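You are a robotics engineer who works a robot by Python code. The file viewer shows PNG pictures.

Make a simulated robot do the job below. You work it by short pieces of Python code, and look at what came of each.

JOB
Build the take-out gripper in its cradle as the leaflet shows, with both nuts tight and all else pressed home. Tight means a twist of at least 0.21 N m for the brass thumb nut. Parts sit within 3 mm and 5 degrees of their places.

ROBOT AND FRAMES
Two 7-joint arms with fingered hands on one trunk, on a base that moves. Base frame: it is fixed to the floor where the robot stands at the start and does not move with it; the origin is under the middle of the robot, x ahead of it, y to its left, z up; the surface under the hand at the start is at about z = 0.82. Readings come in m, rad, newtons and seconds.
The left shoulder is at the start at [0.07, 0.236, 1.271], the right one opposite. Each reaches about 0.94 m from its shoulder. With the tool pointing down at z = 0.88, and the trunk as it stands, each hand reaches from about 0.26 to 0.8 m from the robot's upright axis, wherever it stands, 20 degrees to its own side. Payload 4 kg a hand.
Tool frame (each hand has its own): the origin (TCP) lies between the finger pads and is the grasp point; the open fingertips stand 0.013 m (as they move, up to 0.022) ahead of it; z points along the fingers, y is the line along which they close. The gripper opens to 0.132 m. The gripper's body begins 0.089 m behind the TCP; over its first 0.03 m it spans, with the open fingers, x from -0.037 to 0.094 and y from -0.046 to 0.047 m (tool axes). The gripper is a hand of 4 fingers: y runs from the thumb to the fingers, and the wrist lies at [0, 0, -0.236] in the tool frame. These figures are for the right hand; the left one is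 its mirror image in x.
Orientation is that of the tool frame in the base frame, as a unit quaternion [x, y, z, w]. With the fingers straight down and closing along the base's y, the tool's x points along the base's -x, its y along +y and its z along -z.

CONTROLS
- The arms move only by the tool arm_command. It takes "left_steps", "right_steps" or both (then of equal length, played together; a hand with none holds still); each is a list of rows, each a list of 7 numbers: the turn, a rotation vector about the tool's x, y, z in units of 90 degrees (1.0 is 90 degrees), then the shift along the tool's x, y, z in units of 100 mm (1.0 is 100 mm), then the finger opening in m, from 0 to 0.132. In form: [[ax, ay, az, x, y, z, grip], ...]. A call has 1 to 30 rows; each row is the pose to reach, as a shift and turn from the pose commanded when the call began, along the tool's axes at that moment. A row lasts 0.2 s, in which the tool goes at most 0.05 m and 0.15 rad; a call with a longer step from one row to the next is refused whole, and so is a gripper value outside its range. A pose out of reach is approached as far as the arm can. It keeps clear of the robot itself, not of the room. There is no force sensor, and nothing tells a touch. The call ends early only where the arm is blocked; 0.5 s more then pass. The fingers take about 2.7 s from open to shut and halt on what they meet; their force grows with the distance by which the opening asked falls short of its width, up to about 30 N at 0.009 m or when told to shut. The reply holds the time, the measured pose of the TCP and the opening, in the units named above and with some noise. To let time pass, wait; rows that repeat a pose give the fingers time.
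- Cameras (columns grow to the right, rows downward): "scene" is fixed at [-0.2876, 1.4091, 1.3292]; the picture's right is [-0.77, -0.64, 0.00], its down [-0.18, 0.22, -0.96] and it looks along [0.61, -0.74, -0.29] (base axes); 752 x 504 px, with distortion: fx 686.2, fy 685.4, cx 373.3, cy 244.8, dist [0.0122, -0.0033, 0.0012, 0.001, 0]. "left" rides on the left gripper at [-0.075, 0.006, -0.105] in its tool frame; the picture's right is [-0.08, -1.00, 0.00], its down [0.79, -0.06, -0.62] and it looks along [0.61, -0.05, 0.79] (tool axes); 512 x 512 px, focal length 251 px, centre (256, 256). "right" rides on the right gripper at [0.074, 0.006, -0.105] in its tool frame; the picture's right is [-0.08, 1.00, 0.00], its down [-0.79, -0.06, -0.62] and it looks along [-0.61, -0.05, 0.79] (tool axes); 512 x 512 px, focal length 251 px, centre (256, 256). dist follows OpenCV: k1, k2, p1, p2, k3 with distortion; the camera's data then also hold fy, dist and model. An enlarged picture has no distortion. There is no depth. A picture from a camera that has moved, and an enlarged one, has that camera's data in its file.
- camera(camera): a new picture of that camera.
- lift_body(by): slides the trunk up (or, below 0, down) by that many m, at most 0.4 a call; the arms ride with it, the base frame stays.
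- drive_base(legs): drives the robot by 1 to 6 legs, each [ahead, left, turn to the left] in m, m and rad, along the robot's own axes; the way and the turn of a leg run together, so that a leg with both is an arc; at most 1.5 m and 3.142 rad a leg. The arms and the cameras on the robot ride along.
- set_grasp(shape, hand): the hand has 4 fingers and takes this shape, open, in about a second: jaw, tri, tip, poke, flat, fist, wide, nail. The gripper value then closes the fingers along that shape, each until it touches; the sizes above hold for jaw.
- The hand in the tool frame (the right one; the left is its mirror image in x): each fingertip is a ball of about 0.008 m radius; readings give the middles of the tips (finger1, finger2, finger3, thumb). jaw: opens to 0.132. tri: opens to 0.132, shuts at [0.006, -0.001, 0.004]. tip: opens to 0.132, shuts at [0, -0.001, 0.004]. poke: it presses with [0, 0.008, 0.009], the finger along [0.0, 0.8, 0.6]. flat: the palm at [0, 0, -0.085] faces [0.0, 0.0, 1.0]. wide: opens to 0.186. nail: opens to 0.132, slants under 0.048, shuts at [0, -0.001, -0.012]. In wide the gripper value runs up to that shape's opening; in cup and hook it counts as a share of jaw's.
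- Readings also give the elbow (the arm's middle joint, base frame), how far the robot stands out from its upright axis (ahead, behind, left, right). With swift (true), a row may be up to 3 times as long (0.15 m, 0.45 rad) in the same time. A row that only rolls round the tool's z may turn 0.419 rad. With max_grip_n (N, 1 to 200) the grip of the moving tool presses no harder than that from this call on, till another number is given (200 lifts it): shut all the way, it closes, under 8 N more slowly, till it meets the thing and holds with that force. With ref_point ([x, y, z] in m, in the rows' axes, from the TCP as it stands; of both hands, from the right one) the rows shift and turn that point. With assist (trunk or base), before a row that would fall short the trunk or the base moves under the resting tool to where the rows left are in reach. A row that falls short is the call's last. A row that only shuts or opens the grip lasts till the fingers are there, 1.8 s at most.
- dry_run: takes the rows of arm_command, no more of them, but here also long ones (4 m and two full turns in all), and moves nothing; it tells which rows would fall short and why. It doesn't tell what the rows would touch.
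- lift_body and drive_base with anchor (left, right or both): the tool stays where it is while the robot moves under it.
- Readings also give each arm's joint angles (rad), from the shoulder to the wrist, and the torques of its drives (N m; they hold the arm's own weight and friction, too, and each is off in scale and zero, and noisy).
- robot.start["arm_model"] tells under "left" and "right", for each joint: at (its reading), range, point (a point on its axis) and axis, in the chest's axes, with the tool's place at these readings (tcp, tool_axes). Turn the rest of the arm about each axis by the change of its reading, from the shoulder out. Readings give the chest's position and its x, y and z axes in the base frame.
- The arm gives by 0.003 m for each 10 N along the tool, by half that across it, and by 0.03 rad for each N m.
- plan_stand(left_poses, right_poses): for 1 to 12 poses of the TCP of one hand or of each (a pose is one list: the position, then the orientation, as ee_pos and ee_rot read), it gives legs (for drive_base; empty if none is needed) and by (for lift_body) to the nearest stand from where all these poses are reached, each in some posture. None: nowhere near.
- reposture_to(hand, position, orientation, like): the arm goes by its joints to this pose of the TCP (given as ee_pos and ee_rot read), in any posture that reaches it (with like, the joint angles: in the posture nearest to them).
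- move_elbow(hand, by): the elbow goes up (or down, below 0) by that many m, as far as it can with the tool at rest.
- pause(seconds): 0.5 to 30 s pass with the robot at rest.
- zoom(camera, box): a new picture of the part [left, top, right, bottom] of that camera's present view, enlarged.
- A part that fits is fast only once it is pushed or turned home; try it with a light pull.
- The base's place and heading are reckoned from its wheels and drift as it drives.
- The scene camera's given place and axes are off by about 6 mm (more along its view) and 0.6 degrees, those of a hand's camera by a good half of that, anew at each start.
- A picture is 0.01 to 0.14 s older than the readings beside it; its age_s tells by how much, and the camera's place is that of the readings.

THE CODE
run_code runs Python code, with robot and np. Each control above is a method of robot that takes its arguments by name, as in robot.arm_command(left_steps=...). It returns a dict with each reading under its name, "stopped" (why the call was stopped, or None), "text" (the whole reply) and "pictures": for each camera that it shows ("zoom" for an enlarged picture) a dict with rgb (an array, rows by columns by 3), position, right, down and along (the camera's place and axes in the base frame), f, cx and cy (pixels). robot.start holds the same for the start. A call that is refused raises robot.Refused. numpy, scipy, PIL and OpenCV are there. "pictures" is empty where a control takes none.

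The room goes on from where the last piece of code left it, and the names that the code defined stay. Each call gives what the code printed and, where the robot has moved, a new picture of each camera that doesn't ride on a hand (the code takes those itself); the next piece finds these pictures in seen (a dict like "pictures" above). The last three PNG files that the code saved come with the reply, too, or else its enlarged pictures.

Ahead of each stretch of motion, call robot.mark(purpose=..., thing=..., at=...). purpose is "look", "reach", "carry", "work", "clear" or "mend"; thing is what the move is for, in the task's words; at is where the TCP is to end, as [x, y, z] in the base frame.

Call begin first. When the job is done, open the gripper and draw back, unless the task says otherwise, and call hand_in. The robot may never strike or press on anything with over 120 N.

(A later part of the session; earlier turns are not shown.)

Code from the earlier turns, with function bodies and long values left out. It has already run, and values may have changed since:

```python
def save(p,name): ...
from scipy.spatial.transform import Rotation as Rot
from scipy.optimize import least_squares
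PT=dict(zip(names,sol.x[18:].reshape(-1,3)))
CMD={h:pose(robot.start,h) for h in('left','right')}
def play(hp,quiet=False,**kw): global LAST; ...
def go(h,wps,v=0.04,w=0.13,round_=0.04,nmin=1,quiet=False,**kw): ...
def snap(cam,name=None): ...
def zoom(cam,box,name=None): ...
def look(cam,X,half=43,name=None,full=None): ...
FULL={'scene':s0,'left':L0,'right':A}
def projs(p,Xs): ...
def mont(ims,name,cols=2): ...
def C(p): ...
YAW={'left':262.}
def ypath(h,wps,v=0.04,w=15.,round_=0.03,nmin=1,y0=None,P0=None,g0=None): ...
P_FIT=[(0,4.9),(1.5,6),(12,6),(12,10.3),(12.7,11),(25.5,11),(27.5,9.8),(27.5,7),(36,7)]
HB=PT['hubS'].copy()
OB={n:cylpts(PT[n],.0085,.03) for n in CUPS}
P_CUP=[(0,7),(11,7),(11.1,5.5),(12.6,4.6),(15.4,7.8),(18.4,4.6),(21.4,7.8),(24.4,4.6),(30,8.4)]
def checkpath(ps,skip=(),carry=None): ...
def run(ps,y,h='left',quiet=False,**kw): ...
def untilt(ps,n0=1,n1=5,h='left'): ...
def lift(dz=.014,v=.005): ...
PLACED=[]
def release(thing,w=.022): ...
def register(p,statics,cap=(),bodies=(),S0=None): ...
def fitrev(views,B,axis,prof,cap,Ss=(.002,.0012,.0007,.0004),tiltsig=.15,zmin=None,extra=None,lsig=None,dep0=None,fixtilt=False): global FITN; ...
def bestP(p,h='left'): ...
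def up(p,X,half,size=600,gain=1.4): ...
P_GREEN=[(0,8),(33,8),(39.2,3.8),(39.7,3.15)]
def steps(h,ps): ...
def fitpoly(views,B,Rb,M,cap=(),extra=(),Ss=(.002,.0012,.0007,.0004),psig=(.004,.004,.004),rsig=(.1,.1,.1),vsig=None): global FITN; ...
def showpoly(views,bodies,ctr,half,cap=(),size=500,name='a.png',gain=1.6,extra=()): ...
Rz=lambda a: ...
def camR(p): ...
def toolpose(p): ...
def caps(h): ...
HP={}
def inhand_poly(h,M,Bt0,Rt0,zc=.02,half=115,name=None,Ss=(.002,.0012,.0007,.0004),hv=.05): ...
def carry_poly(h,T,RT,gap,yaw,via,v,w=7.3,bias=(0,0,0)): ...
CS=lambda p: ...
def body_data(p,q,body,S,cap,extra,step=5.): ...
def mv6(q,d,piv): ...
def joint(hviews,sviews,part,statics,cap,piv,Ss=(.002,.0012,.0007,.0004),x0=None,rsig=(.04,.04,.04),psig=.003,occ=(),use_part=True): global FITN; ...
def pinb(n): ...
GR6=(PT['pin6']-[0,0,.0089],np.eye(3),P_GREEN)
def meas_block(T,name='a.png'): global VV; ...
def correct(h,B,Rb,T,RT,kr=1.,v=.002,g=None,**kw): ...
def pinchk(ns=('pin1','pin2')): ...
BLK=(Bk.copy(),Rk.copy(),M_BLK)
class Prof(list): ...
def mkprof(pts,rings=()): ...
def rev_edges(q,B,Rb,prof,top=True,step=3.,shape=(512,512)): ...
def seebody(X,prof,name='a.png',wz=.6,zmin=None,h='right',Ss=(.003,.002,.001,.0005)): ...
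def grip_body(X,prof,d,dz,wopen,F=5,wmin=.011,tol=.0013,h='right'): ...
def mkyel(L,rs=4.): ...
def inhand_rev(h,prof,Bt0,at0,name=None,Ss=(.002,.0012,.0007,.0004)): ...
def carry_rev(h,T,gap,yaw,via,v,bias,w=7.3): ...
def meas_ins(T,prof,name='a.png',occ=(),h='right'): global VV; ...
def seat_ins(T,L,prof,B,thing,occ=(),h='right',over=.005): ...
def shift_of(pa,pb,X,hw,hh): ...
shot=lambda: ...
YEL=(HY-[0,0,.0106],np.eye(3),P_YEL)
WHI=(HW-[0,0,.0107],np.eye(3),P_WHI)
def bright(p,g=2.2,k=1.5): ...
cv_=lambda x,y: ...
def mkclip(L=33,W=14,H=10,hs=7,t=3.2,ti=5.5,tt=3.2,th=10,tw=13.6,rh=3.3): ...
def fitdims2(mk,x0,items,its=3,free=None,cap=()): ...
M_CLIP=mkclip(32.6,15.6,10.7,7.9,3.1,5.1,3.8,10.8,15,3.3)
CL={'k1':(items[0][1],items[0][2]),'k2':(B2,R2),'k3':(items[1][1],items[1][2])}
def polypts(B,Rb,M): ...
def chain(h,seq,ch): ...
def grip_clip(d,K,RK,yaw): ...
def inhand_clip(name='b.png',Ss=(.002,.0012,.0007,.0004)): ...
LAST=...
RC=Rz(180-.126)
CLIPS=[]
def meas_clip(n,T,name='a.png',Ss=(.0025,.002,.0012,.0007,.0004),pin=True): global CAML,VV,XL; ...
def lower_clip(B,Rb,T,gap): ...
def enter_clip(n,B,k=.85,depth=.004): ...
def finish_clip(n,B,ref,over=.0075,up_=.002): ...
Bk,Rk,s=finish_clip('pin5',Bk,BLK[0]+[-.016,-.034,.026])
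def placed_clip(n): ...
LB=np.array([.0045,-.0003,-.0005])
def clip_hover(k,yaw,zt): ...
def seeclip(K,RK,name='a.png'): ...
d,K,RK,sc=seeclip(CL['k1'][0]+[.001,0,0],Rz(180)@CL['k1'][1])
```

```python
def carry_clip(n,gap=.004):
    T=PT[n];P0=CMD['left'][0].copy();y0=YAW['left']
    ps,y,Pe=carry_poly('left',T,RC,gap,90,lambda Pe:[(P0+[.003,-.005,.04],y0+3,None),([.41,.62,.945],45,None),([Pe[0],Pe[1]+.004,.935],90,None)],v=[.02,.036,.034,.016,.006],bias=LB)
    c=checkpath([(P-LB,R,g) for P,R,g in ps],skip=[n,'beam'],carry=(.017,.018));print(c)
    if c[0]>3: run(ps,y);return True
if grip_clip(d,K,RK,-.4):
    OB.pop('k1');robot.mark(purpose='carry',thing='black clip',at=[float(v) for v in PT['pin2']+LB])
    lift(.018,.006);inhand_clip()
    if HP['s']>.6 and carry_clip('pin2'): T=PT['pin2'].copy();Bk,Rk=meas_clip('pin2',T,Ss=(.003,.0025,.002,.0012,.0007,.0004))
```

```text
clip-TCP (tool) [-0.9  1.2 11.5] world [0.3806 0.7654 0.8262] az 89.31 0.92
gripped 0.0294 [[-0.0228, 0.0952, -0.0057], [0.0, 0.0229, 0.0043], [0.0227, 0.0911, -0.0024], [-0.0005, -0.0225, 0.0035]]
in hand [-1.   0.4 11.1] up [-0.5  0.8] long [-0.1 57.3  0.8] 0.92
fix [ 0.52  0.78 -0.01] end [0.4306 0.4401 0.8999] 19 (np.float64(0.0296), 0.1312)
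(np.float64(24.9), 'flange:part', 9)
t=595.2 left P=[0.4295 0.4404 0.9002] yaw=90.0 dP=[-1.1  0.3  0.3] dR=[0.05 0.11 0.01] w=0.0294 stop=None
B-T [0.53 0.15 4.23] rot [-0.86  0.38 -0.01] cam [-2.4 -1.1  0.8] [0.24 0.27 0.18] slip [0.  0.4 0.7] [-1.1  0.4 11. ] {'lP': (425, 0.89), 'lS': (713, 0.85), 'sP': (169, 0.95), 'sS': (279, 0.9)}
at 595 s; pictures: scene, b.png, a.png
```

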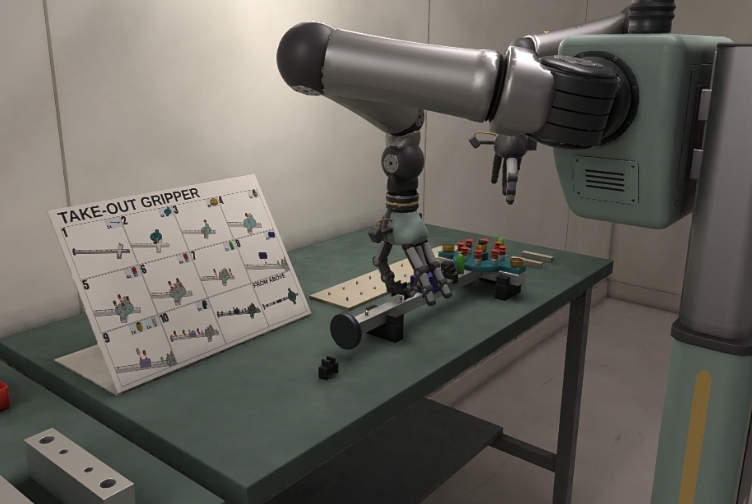

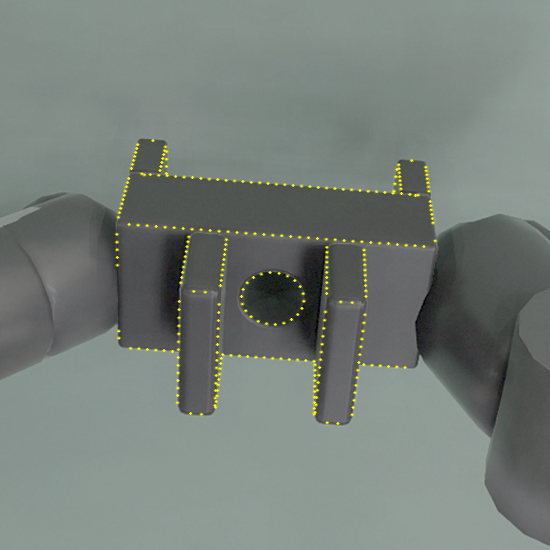

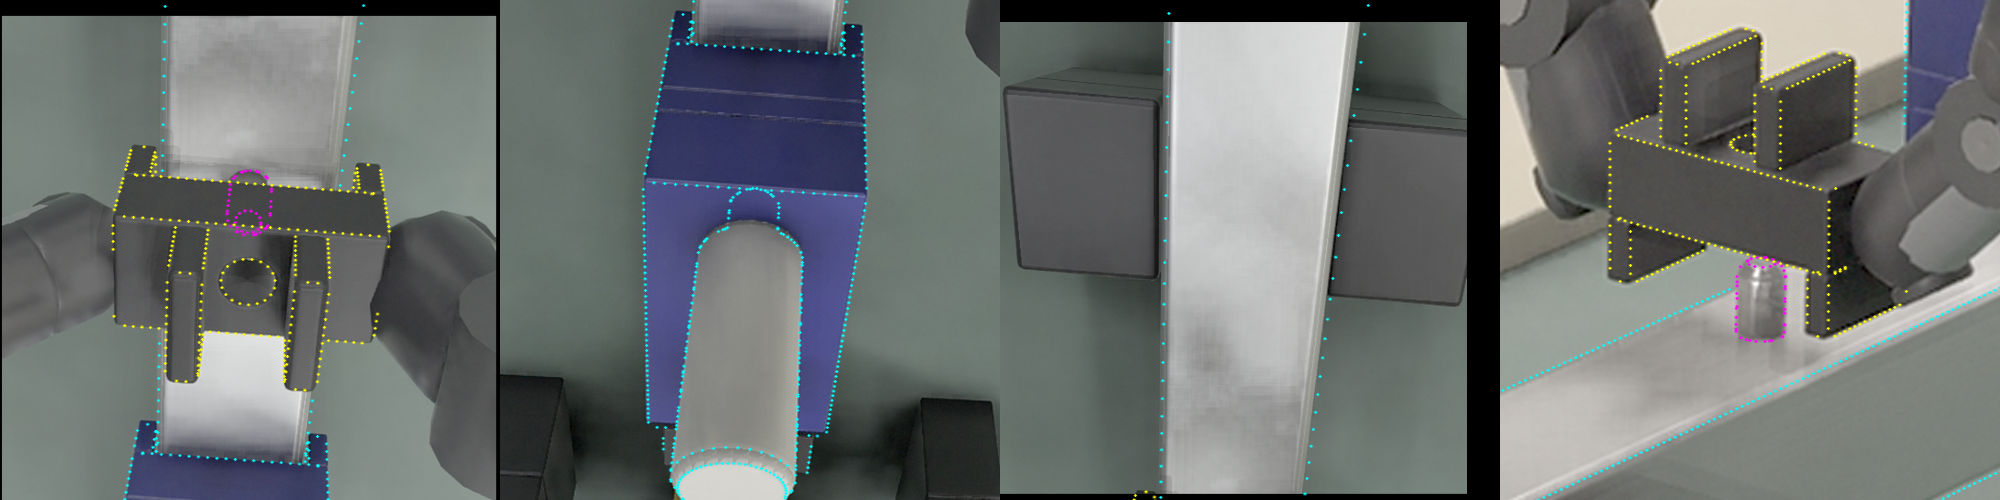

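```python
Bk,Rk=enter_clip('pin2',Bk)
if Bk[2]-T[2]<-.0025 and Rot.from_matrix(Rk@RC.T).magnitude()<.06:
    Bk,Rk,s=finish_clip('pin2',Bk,PT['pin2']+[.012,.025,-.009],up_=.0015);print(s)
```

```text
t=596.9 left P=[0.4286 0.4402 0.8922] yaw=89.9 dP=[-1.5  0.2  0.5] dR=[ 0.04  0.11 -0.07] w=0.0294 stop=None
B-T [-0.81  0.5  -3.14] rot [-0.88  0.3   0.11] cam [-2.4  0.2  0.2] [0.06 0.15 0.37] slip [0.  0.5 0.8] [-1.1  0.3 11. ] {'lP': (424, 0.86), 'lS': (684, 0.79), 'sP': (170, 0.87), 'sS': (235, 0.89)}
t=598.8 left P=[0.4286 0.4391 0.8832] yaw=90.0 dP=[-1.5 -0.9  4.9] dR=[ 0.13 -0.13  0.01] w=0.0297 stop=None
B-T [-0.64  0.44  0.96] rot [-0.75 -0.04  0.15] cam [-2.3  0.   0.9] [0.6  0.23 0.42] slip [0.  0.1 0.2] [-1.4  0.7  8.1] {'lP': (433, 0.83), 'lS': (616, 0.66), 'sP': (167, 0.92), 'sS': (249, 0.95)}
[12.37, -1.99, 3.35, -0.51]
t=600.1 left P=[0.4278 0.4405 0.8864] yaw=89.9 dP=[-2.3  0.5 -0.9] dR=[ 0.13  0.03 -0.07] w=0.0294 stop=None
[19.16, -0.79, 7.47, 0.52]
clip [-0.  0.] ref [-0.11  1.86]
B-T [-0.74  1.05  2.53] rot [ 0.1  -0.03  0.17] cam [-3.4  0.1  2.3] [1.44 0.2  0.45] slip [0.  0.3 0.6] [-1.2  0.3 10.4] {'lP': (424, 0.83), 'lS': (671, 0.7), 'sP': (168, 0.61), 'sS': (239, 0.93)}
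pulled
at 600 s; pictures: scene, a.png, b.png
```

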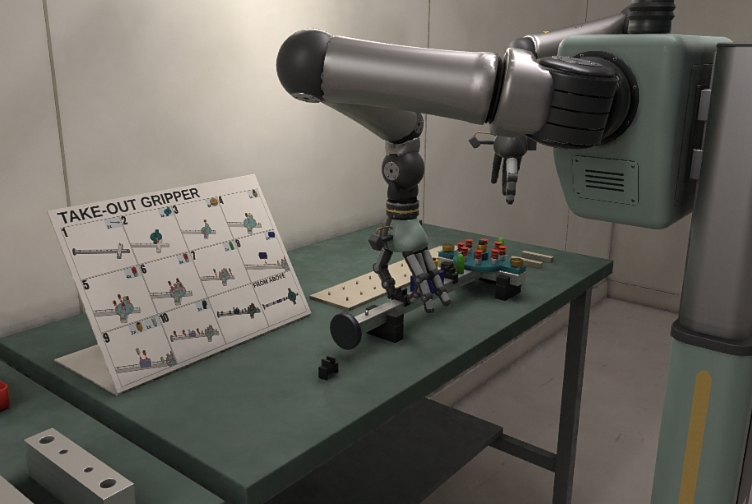

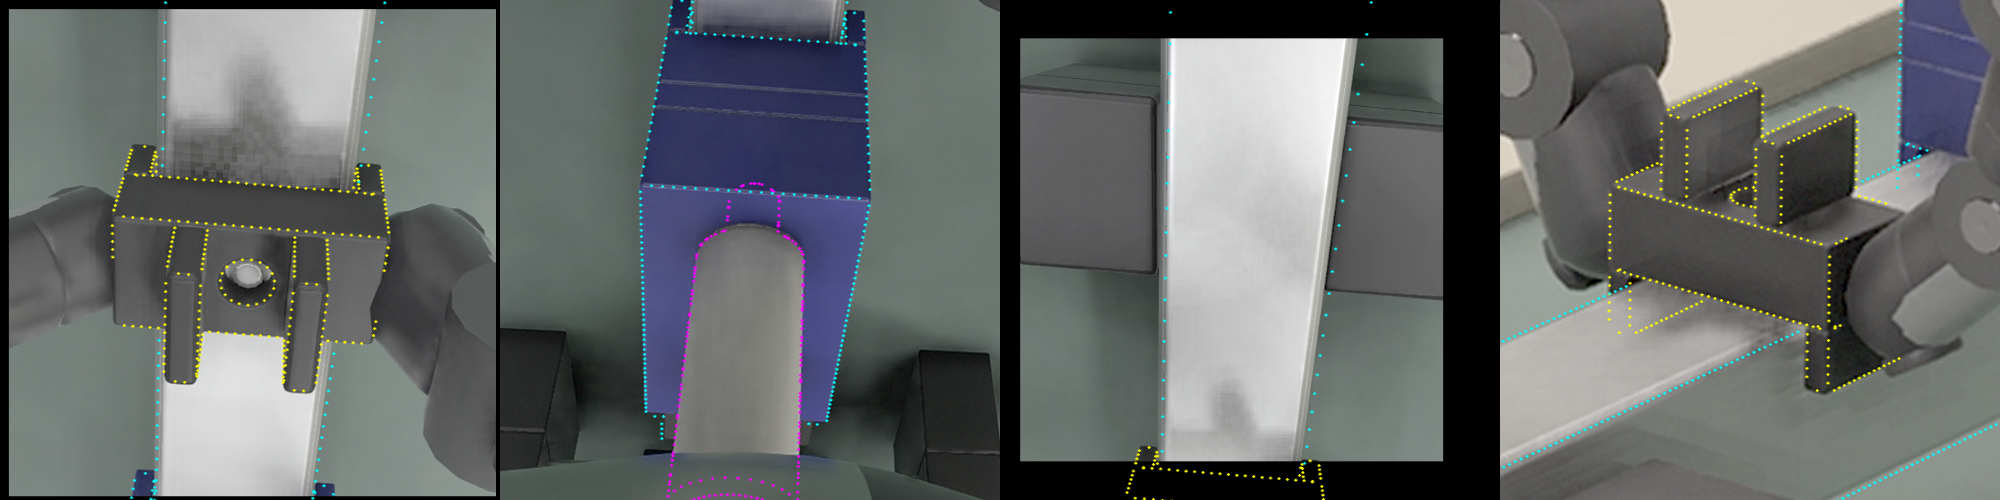

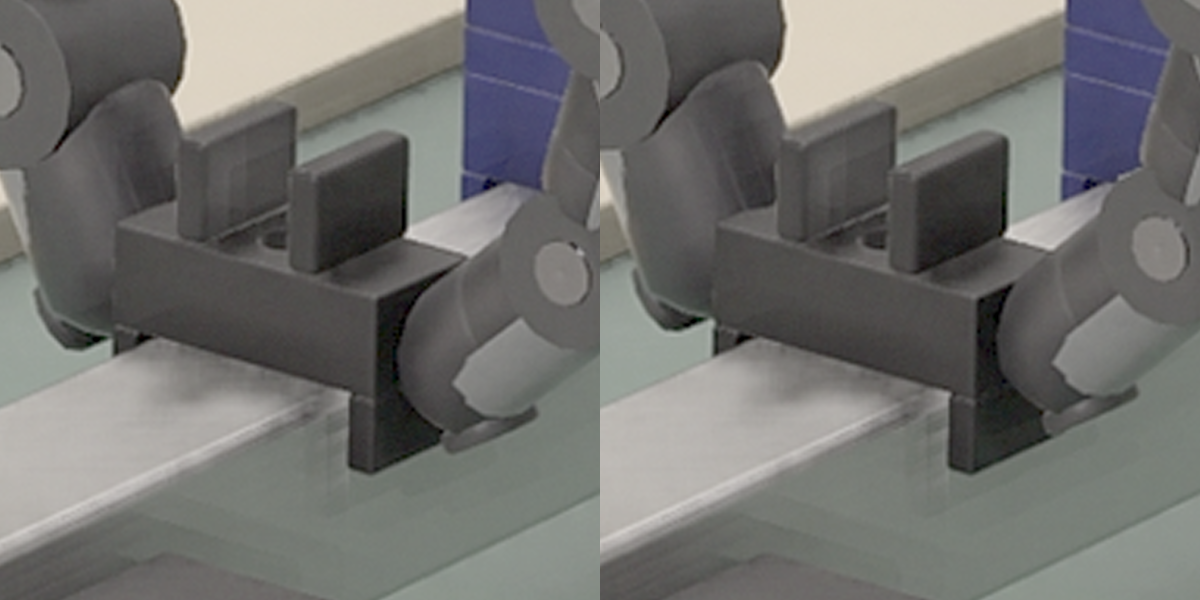

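```python
def scene_off(body,extra=(),cap=(),name=None):
    B0,Rb,M=body;p=look('scene',B0+[0,0,.008],42);q=CS(p);d=np.zeros(2)
    for S in(.0012,.0007,.0004):
        B=B0+q['right']*d[0]+np.array([0,0,d[1]]);X,N,tg,w,pxm=body_data(p,q,(B,Rb,M),S,cap,list(extra),step=3.)
        f=lambda d:((projs(q,X@Rb.T+B0+q['right']*d[0]+np.array([0,0,d[1]]))-tg)*N).sum(1)*w
        s=least_squares(f,d,loss='cauchy',f_scale=.7,x_scale=1e-3);d=s.x
    if name: showpoly([(p,q)],[(B0+q['right']*d[0]+np.array([0,0,d[1]]),Rb,M)],B0+[0,0,.008],.025,cap,600,name,2)
    return np.round(d*1000,2),round(float(np.mean(w*(np.abs(s.fun)<1))),2)
print('clip at pin2',scene_off((PT['pin2']-[0,0,.009],RC,M_CLIP),cap=caps('left'),name='a.png'));pinchk(('pin1',))
print('block',scene_off(BLK,cap=caps('left')))
p=look('left',PT['pin2'],43);save(up(p,PT['pin2'],.012,600,2),'b.png')
```

```text
clip at pin2 (array([-0.23,  0.44]), 0.84)
pin1 right,down [-0.06 -0.27] 0.03
block (array([ 0.04, -0.57]), 0.93)
at 600 s; pictures: a.png, b.png
```

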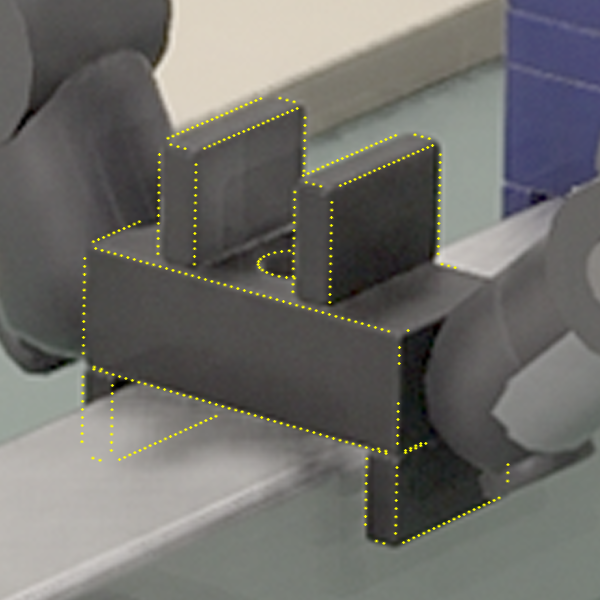

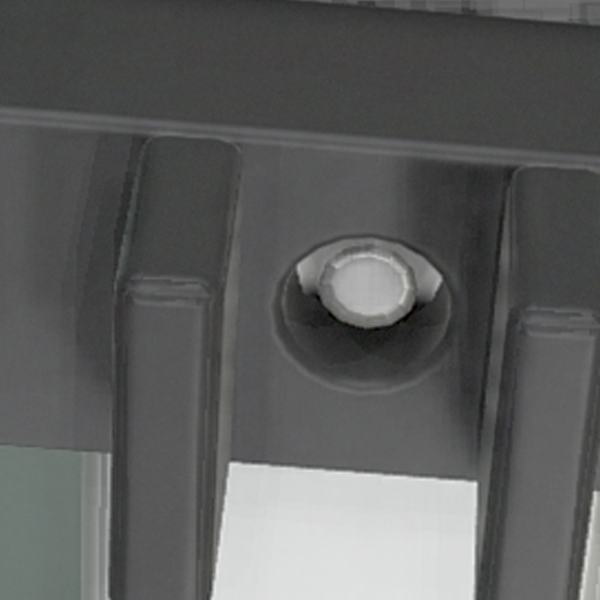

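```python
release('black clip',.043);placed_clip('pin2');LB0=LB.copy();LB=np.array([.003,-.0005,-.0012])
def clip_hover(k,yaw,zt):
    K=CL[k][0];robot.mark(purpose='reach',thing='black clip',at=[float(K[0]+LB[0]),float(K[1]),.8372]);P0=CMD['left'][0].copy();y0=YAW['left']
    ps,y=ypath('left',[(P0+[0,.001,.025],y0,None),([P0[0],P0[1]+.015,zt],y0-4,None),([K[0]+.008,K[1]-.035,.94],yaw+12,.047),(K+LB+[0,0,.045],yaw,.047)],v=[.014,.026,.036,.026],w=7.3,round_=.035);ps=untilt(ps,1,5)
    c=checkpath([(P-LB,R,g) for P,R,g in ps[2:]]);print(c,steps('left',ps))
    if c[0]>3: run(ps,y);return True
if LAST['left_gripper_width']>.038 and clip_hover('k2',5.7,.945):
    d,K,RK,sc=seeclip(CL['k2'][0]+LB,Rz(180)@CL['k2'][1])
    print('block',scene_off(BLK,extra=[WHI,YEL]+CLIPS,cap=caps('left'),name='b.png'))
```

```text
open 0.0418
(np.float64(18.9), 'flange:T', 11) (np.float64(0.0242), 0.1466)
t=605.1 left P=[0.3988 0.6713 0.8717] yaw=6.0 dP=[-2.6 -0.5 -0.3] dR=[ 0.12 -0.11  0.26] w=0.0475 stop=None
clip-TCP (tool) [-0.  -0.8 44.8] world [0.4004 0.6712 0.8274] az 95.95 0.91
block (array([-0.07, -0.23]), 0.82)
at 605 s; pictures: scene, a.png, b.png
```

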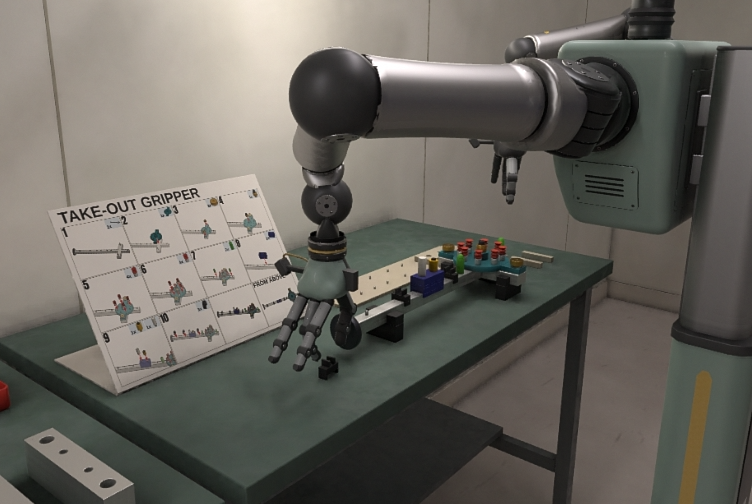

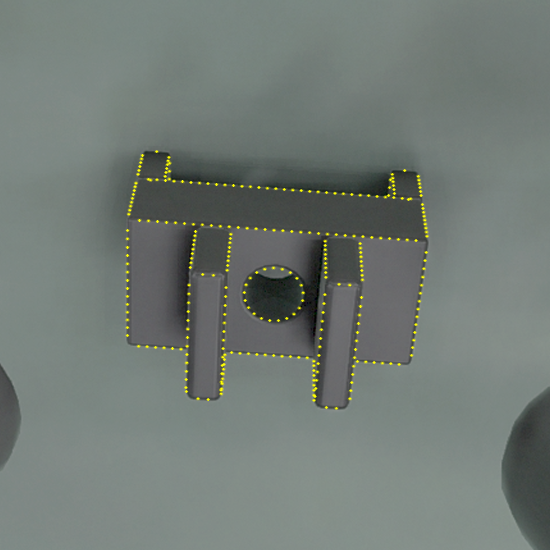

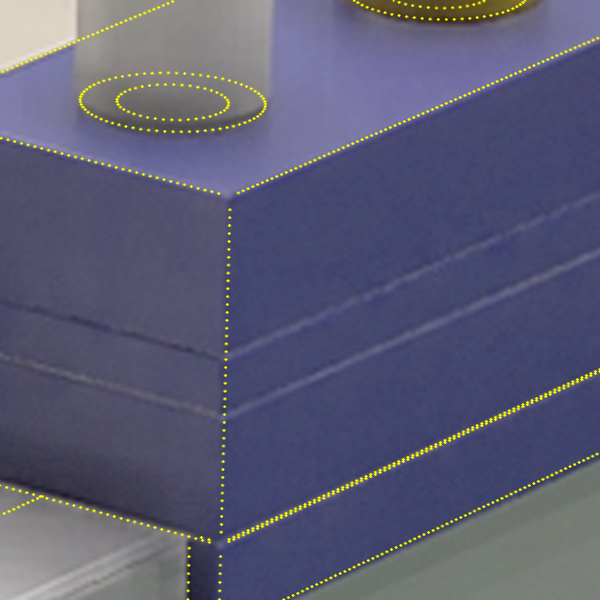

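```python
if grip_clip(d-[0,0,.0007],K,RK,5.8):
    OB.pop('k2');LB=np.array([.0042,-.0005,-.0005]);robot.mark(purpose='carry',thing='black clip',at=[float(v) for v in PT['pin1']+LB])
    lift(.018,.006);inhand_clip()
    if HP['s']>.6 and carry_clip('pin1'): T=PT['pin1'].copy();Bk,Rk=meas_clip('pin1',T,Ss=(.003,.0025,.002,.0012,.0007,.0004))
```

```text
clip-TCP (tool) [0.1 0.1 8.2] world [0.4006 0.6712 0.8274] az 95.93 0.93
gripped 0.0275 [[-0.0228, 0.0927, -0.0041], [0.0004, 0.0223, 0.0046], [0.0228, 0.0911, -0.0036], [-0.0003, -0.0241, 0.0042]]
in hand [0.5 0.1 8.3] up [0.2 1.2] long [ 0.2 57.3  1.2] 0.91
fix [-0.16  1.23 -0.3 ] end [0.4303 0.5415 0.8971] 19 (np.float64(0.0171), 0.1553)
(np.float64(20.1), 'flange:part', 11)
t=614.3 left P=[0.4265 0.5399 0.8979] yaw=89.5 dP=[-3.8 -1.6  0.8] dR=[-0.17  0.23 -0.18] w=0.0273 stop=None
B-T [-0.32 -1.08  5.14] rot [-0.82  0.62 -0.56] cam [-2.4 -0.7  0.7] [ 0.19  0.38 -0.29] slip [-0.  -0.  -0.1] [0.6 0.1 8.5] {'lP': (415, 0.83), 'lS': (668, 0.8), 'sP': (164, 0.92), 'sS': (263, 0.93)}
at 614 s; pictures: scene, b.png, a.png
```

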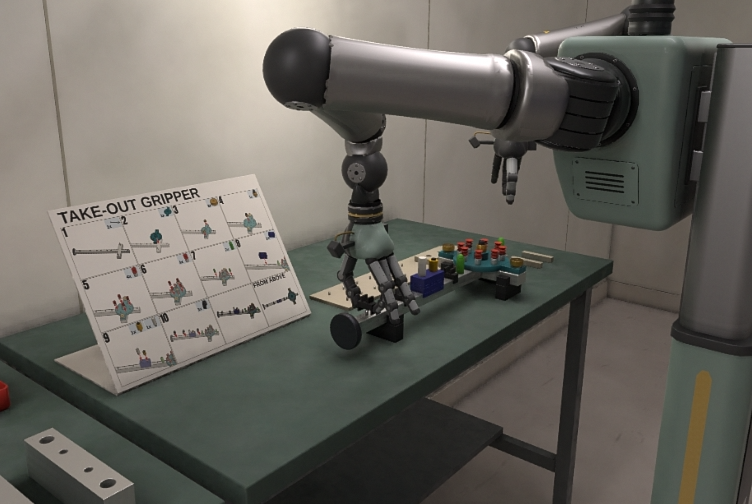

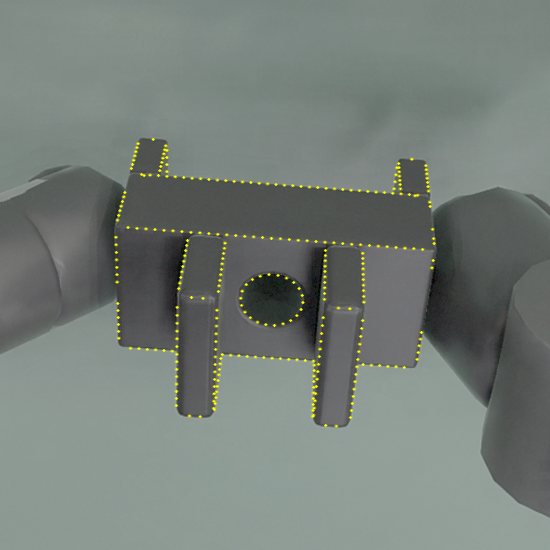

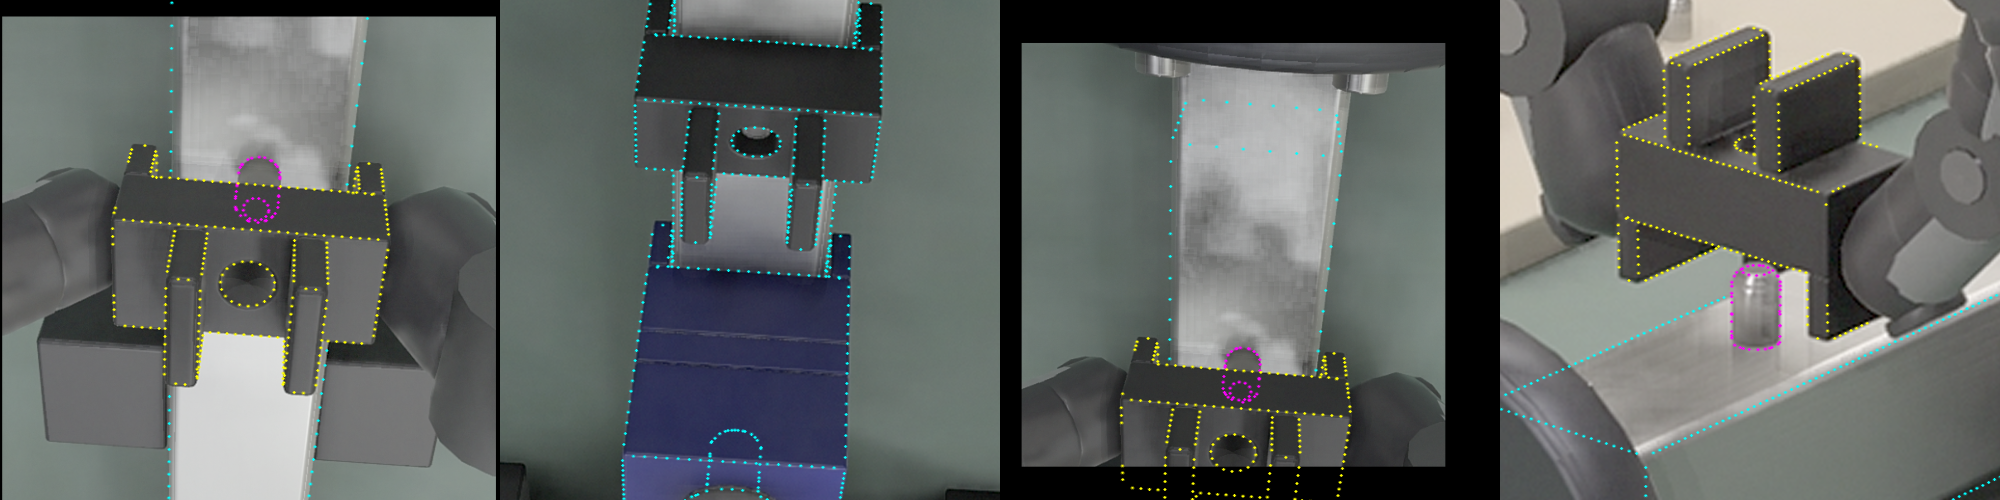

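```python
Rc=Rot.from_rotvec(.7*Rot.from_matrix(RC@Rk.T).as_rotvec()).as_matrix();arm=CMD['left'][1]@HP['Bt'];d=(T-Bk)*.85;gap=Bk[2]-T[2]
P0=CMD['left'][0]+arm-Rc@arm;R0=Rc@CMD['left'][1]
play({'left':[(P0+[d[0],d[1],z],R0,0.) for z in np.r_[np.linspace(0,-gap+.0008,4)[1:],-gap-.0003,-gap-.0015,-gap-.0028,-gap-.004]]})
Bk,Rk=meas_clip('pin1',T,Ss=(.002,.0012,.0007,.0004),pin=False)
if Bk[2]-T[2]<-.0025 and Rot.from_matrix(Rk@RC.T).magnitude()<.06:
    Bk,Rk,s=finish_clip('pin1',Bk,np.array([.426,.585,.897]),up_=.0012);print(s)
```

```text
t=615.9 left P=[0.4283 0.5401 0.8889] yaw=90.0 dP=[-2.2 -2.2  0.9] dR=[ 0.23 -0.15 -0.1 ] w=0.0274 stop=None
B-T [ 0.51 -0.25 -4.44] rot [-0.12  0.12 -0.14] cam [-1.  -1.   0.2] [ 0.26  0.31 -0.22] slip [0. 0. 0.] [ 0.7 -0.   8.4] {'lP': (415, 0.84), 'lS': (624, 0.66), 'sP': (167, 0.9), 'sS': (186, 0.91)}
t=617.7 left P=[0.4278 0.5407 0.8826] yaw=90.0 dP=[-2.7 -1.6  6.7] dR=[ 0.23 -0.15 -0.1 ] w=0.0278 stop=None
B-T [ 0.26 -0.45  0.32] rot [-0.41  0.14 -0.13] cam [-1.2  0.4  0.6] [ 0.27  0.36 -0.24] slip [-0.  -0.2  1. ] [0.4 0.5 6.8] {'lP': (420, 0.81), 'lS': (626, 0.65), 'sP': (170, 0.89), 'sS': (185, 0.9)}
[10.7, -2.66, 4.04, 0.63]
t=619.0 left P=[0.4276 0.5418 0.8843] yaw=89.8 dP=[-2.9 -0.5 -0.3] dR=[-0.01  0.1  -0.26] w=0.0275 stop=None
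[17.86, -1.18, 7.43, -0.05]
clip [-0.    0.01] ref [0.1  0.01]
B-T [ 0.31 -0.5   0.35] rot [-0.59  0.19 -0.21] cam [-1.6 -0.7  0.7] [ 0.3   0.34 -0.22] slip [0.  0.1 0.1] [0.8 0.2 7.9] {'lP': (414, 0.82), 'lS': (632, 0.64), 'sP': (166, 0.92), 'sS': (186, 0.9)}
pulled
at 619 s; pictures: scene, a.png, b.png
```

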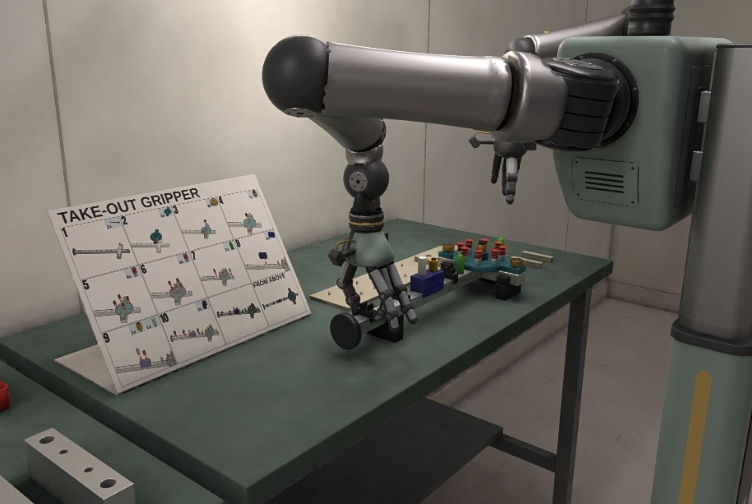

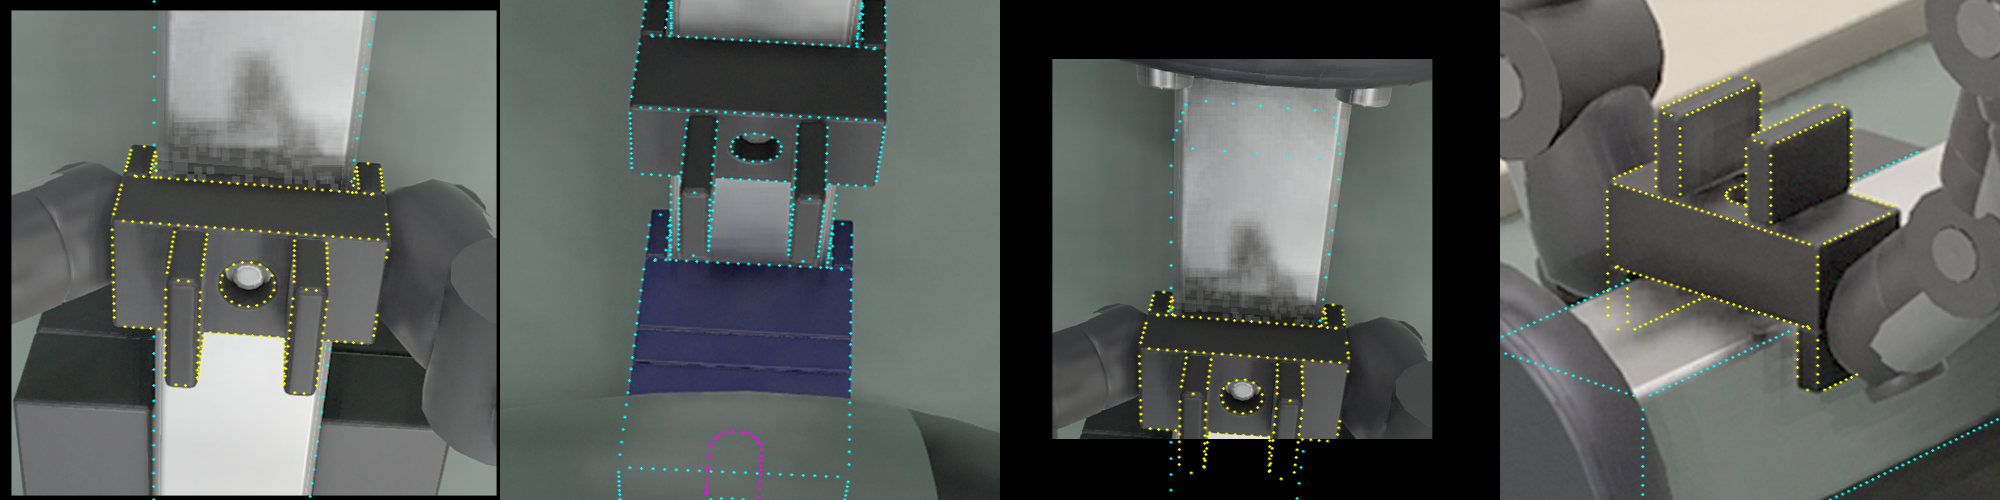

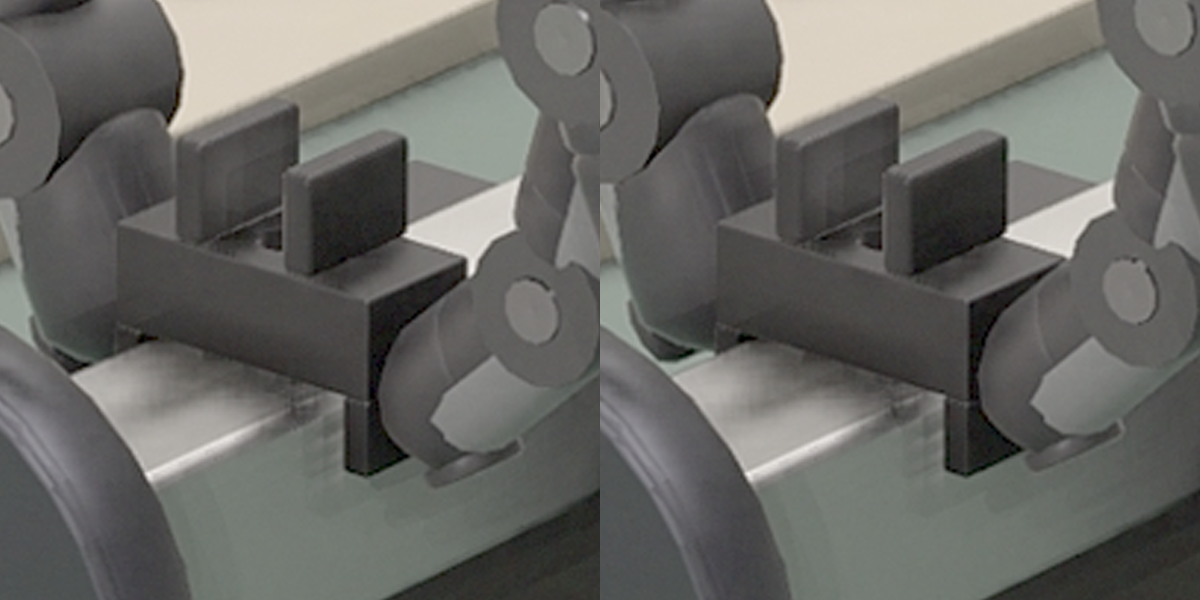

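```python
TH=PT['pin1']-[0,0,.009];s1=look('scene',TH,42);go('left',[(CMD['left'][0]+[0,0,.0013],None,None)],v=.002);s2=look('scene',TH,42);print(LAST['left_joint torques'][:4])
print('clip',shift_of(s1,s2,TH+[0,0,.017],.011,.006),'flange',shift_of(s1,s2,np.array([.426,.585,.897]),.008,.006),'finger',shift_of(s1,s2,TH+[-.036,0,.016],.005,.005))
mont([up(s,TH+[0,0,.005],.035,600,2) for s in(s1,s2)],'b.png',2)
```

```text
t=619.5 left P=[0.4274 0.5403 0.8845] yaw=89.8 dP=[-3.1 -2.  -1.4] dR=[ 0.07  0.02 -0.26] w=0.0275 stop=None
[18.87, -1.1, 8.2, 0.24]
clip [0.25 0.24] flange [0.3  0.18] finger [0.25 0.69]
at 620 s; pictures: scene, b.png
```

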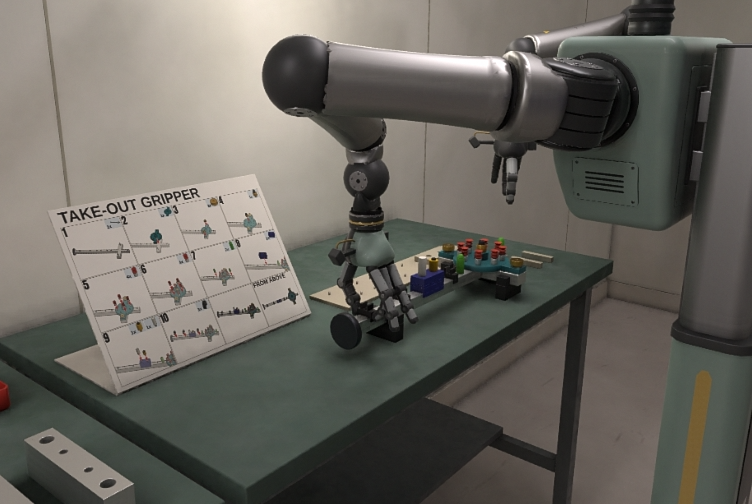

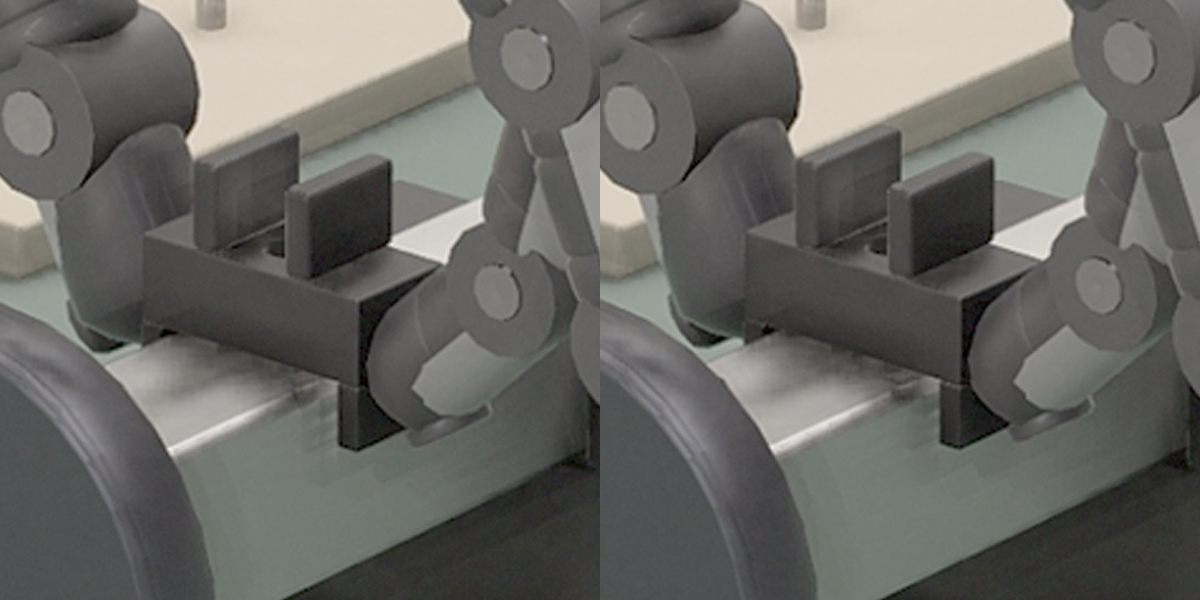

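```python
robot.mark(purpose='clear',thing='black clip',at=[.42,.56,1.06])
P0=CMD['left'][0].copy();R0=CMD['left'][1]
play({'left':[(P0+[0,0,-.0013],R0,0.)]+[(P0+[0,0,-.0022],R0,.044)]*3},quiet=True);print(LAST['left_gripper_width']);placed_clip('pin1')
if LAST['left_gripper_width']>.038:
    P0=CMD['left'][0].copy();ps,y=ypath('left',[(P0+[0,0,.03],90,.05),([.43,.555,1.06],90,.11)],v=[.014,.03]);run(untilt(ps,1,5),y)
FULL['left']=snap('left');FULL['right']=snap('right');FULL['scene']=snap('scene')
a=zoom('scene',[325,215,535,356]);b=zoom('scene',[222,290,312,330]);c=zoom('left',[150,10,370,330]);save(a,'a.png')
a1=zoom('scene',[425,228,530,298]);a2=zoom('scene',[328,250,468,344]);l1=zoom('scene',[160,298,250,358]);l2=zoom('scene',[228,275,312,331])
mont([a1,a2,l1,l2],'b.png',2);mont([FULL['left'],FULL['right']],'c.png',2)
```

```text
0.0435
t=624.5 left P=[0.427  0.5529 1.0612] yaw=90.1 dP=[-3.  -2.1  1.2] dR=[0.   0.32 0.08] w=0.0883 stop=None
at 625 s; pictures: scene, a.png, b.png, c.png
```

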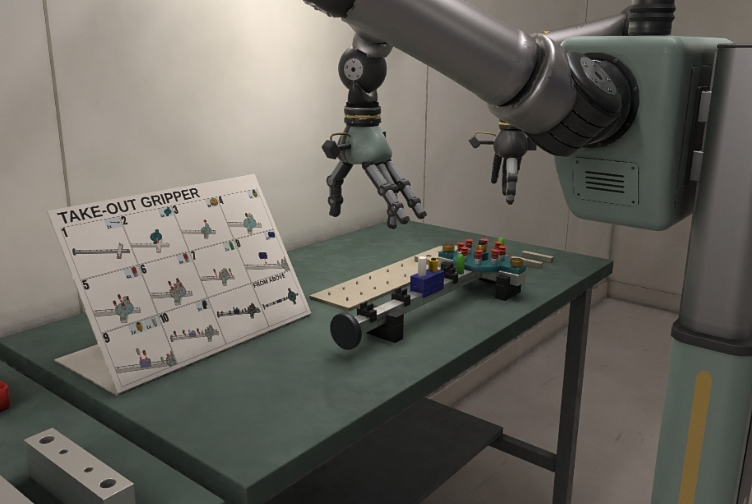

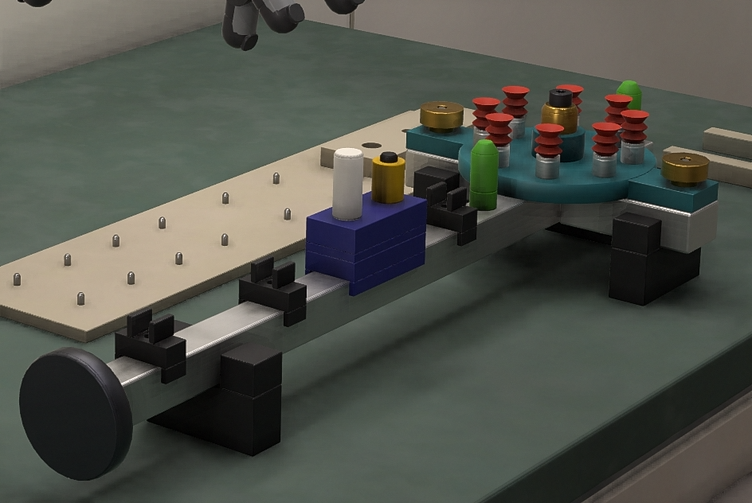

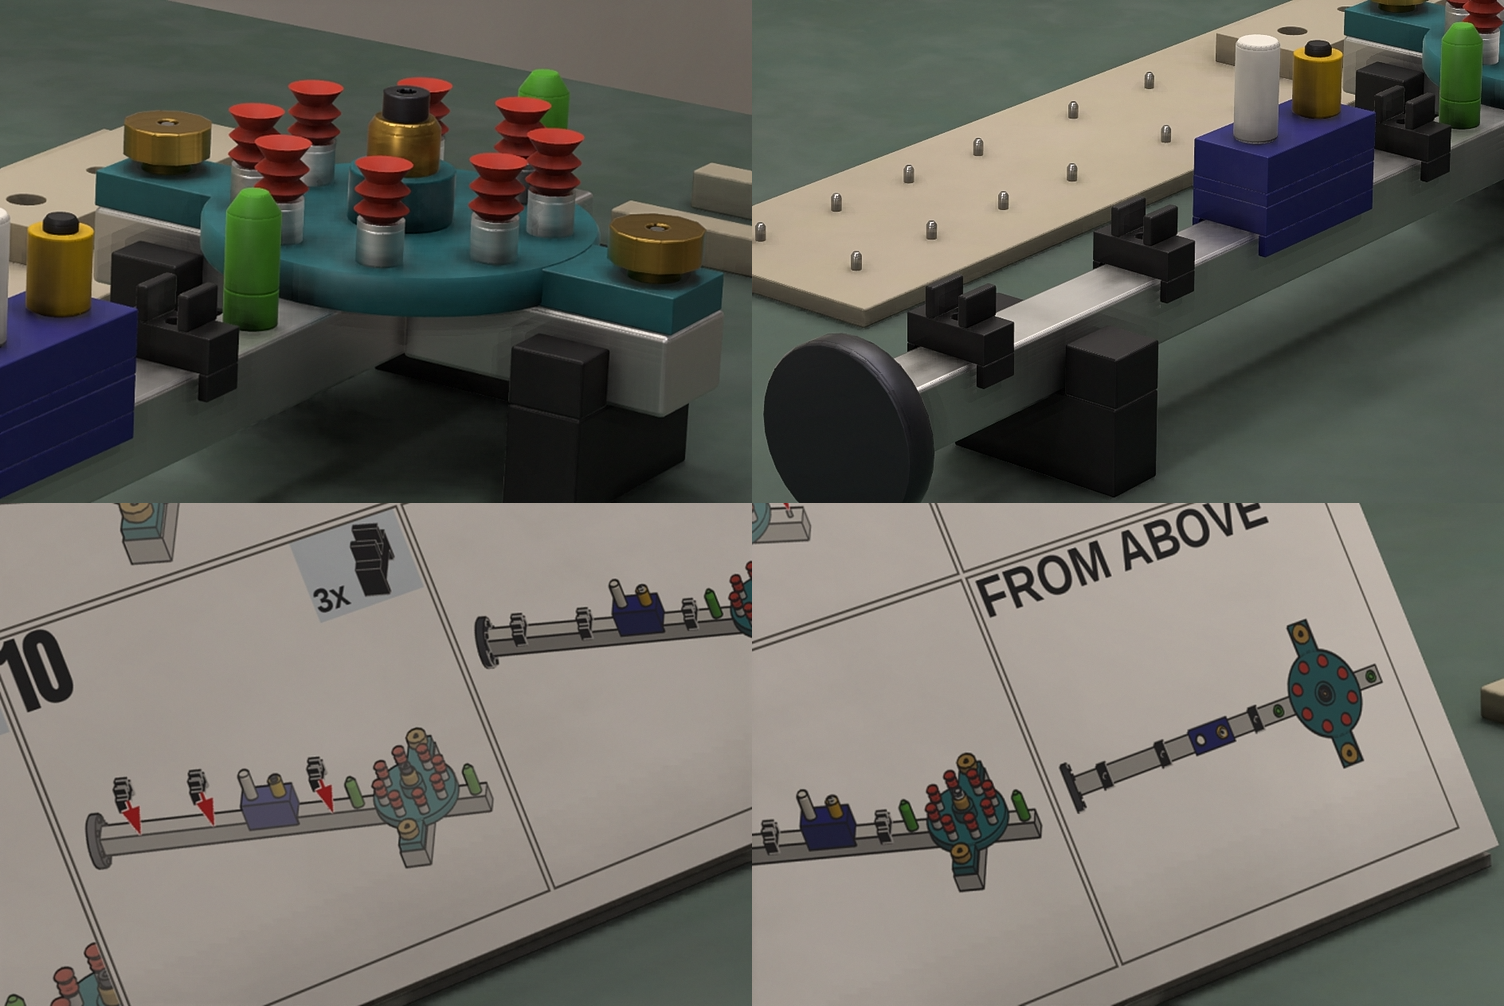

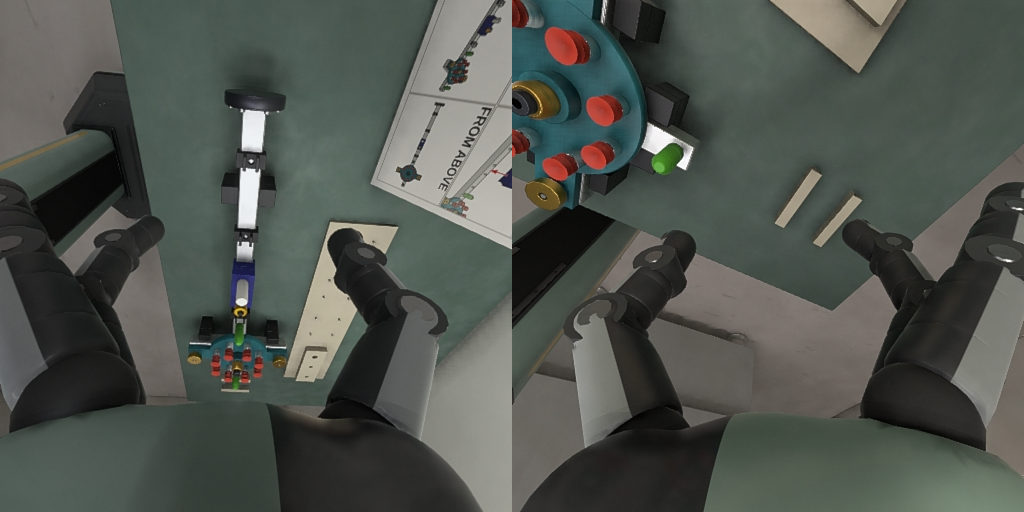

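```python
ALL={**{m:(PT[m]-[0,0,.00865],np.eye(3),P_CUP) for m in PLACED},'fit':(HB-[0,0,.012],np.eye(3),P_FIT),'g6':GR6,'g7':(PT['pin7']-[0,0,.0088],np.eye(3),P_GREEN),'block':BLK,'white':WHI,'yellow':YEL,**{n:c for n,c in zip(('k5','k2','k1'),CLIPS)}}
for n,b in ALL.items():
    try: print(n,scene_off(b,extra=[x for x in ALL.values() if x is not b]))
    except Exception as ex: print(n,'hidden')
V=[];pr=zoom('right',[0,0,210,210]);q,dd,e,n=register(pr,[ALL[m][::2] for m in PLACED],[],[],S0=.005);print(np.round(dd*1000,1),e,n)
for m in('q3','q4','q5','q6','q7','g7'):
    b=ALL[m];ps_=look('scene',b[0]+[0,0,.015],42);Bq,a,e=fitrev([(pr,q),(ps_,CS(ps_))],b[0],[0,0,1],b[2],[],Ss=(.001,.0007,.0004),extra=[x for x in ALL.values() if x is not b and not isinstance(x[2],dict)]);print(m,np.round((Bq-b[0])*1000,1),np.round(np.degrees(a[:2]),1),e,FITN)
save(pr,'a.png'); print(LAST['left_gripper_width'], LAST['right_gripper_width'])
```

```text
q0 (array([-0.19, -0.38]), 0.96)
q6 (array([-0.51, -0.38]), 1.0)
q4 (array([-0.43, -0.27]), 0.82)
q2 (array([-0.19, -0.22]), 0.79)
q1 (array([-0.08, -0.32]), 0.84)
q3 (array([-0.13, -0.36]), 0.74)
q5 (array([-0.45, -0.29]), 0.96)
q7 (array([-0.16, -0.4 ]), 0.9)
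fit (array([-0.42, -0.55]), 0.88)
g6 (array([-0.39,  0.5 ]), 0.9)
g7 (array([0.12, 0.64]), 0.88)
block (array([-0.04, -0.29]), 0.81)
white (array([-0.09,  0.37]), 0.88)
yellow (array([0.23, 0.31]), 0.92)
k5 (array([-0.14, -0.11]), 0.89)
k2 (array([-0.14,  0.03]), 0.84)
k1 (array([-0.09,  0.14]), 0.91)
[ 1.  -3.7] 0.385815496766196 460
q3 [-0.3  0.  -0.1] [0.3 0.6] 0.45 {'right': 80, 'scene': 137}
q4 [-0.2  0.1 -0.1] [-0.1  0.1] 0.47 {'right': 110, 'scene': 118}
q5 [-0.3 -0.2 -0.2] [0.  0.4] 0.46 {'right': 139, 'scene': 60}
q6 [ 0.   0.1 -0.1] [-0.1  0.1] 0.46 {'right': 152, 'scene': 18}
q7 [-0.2  0.3 -0.2] [-0.1  0.2] 0.42 {'right': 167, 'scene': 99}
g7 [-0.5 -0.9  0.8] [0.4 0.2] 0.4 {'right': 119, 'scene': 39}
0.0883 0.0783
at 625 s; pictures: a.png
```

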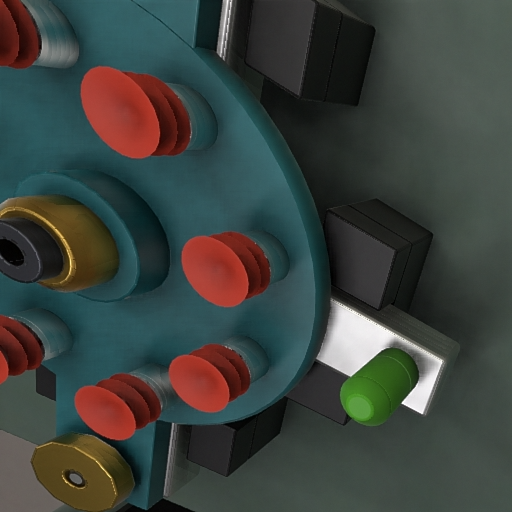

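Request:
hand_in()

```text
Handed in.
```

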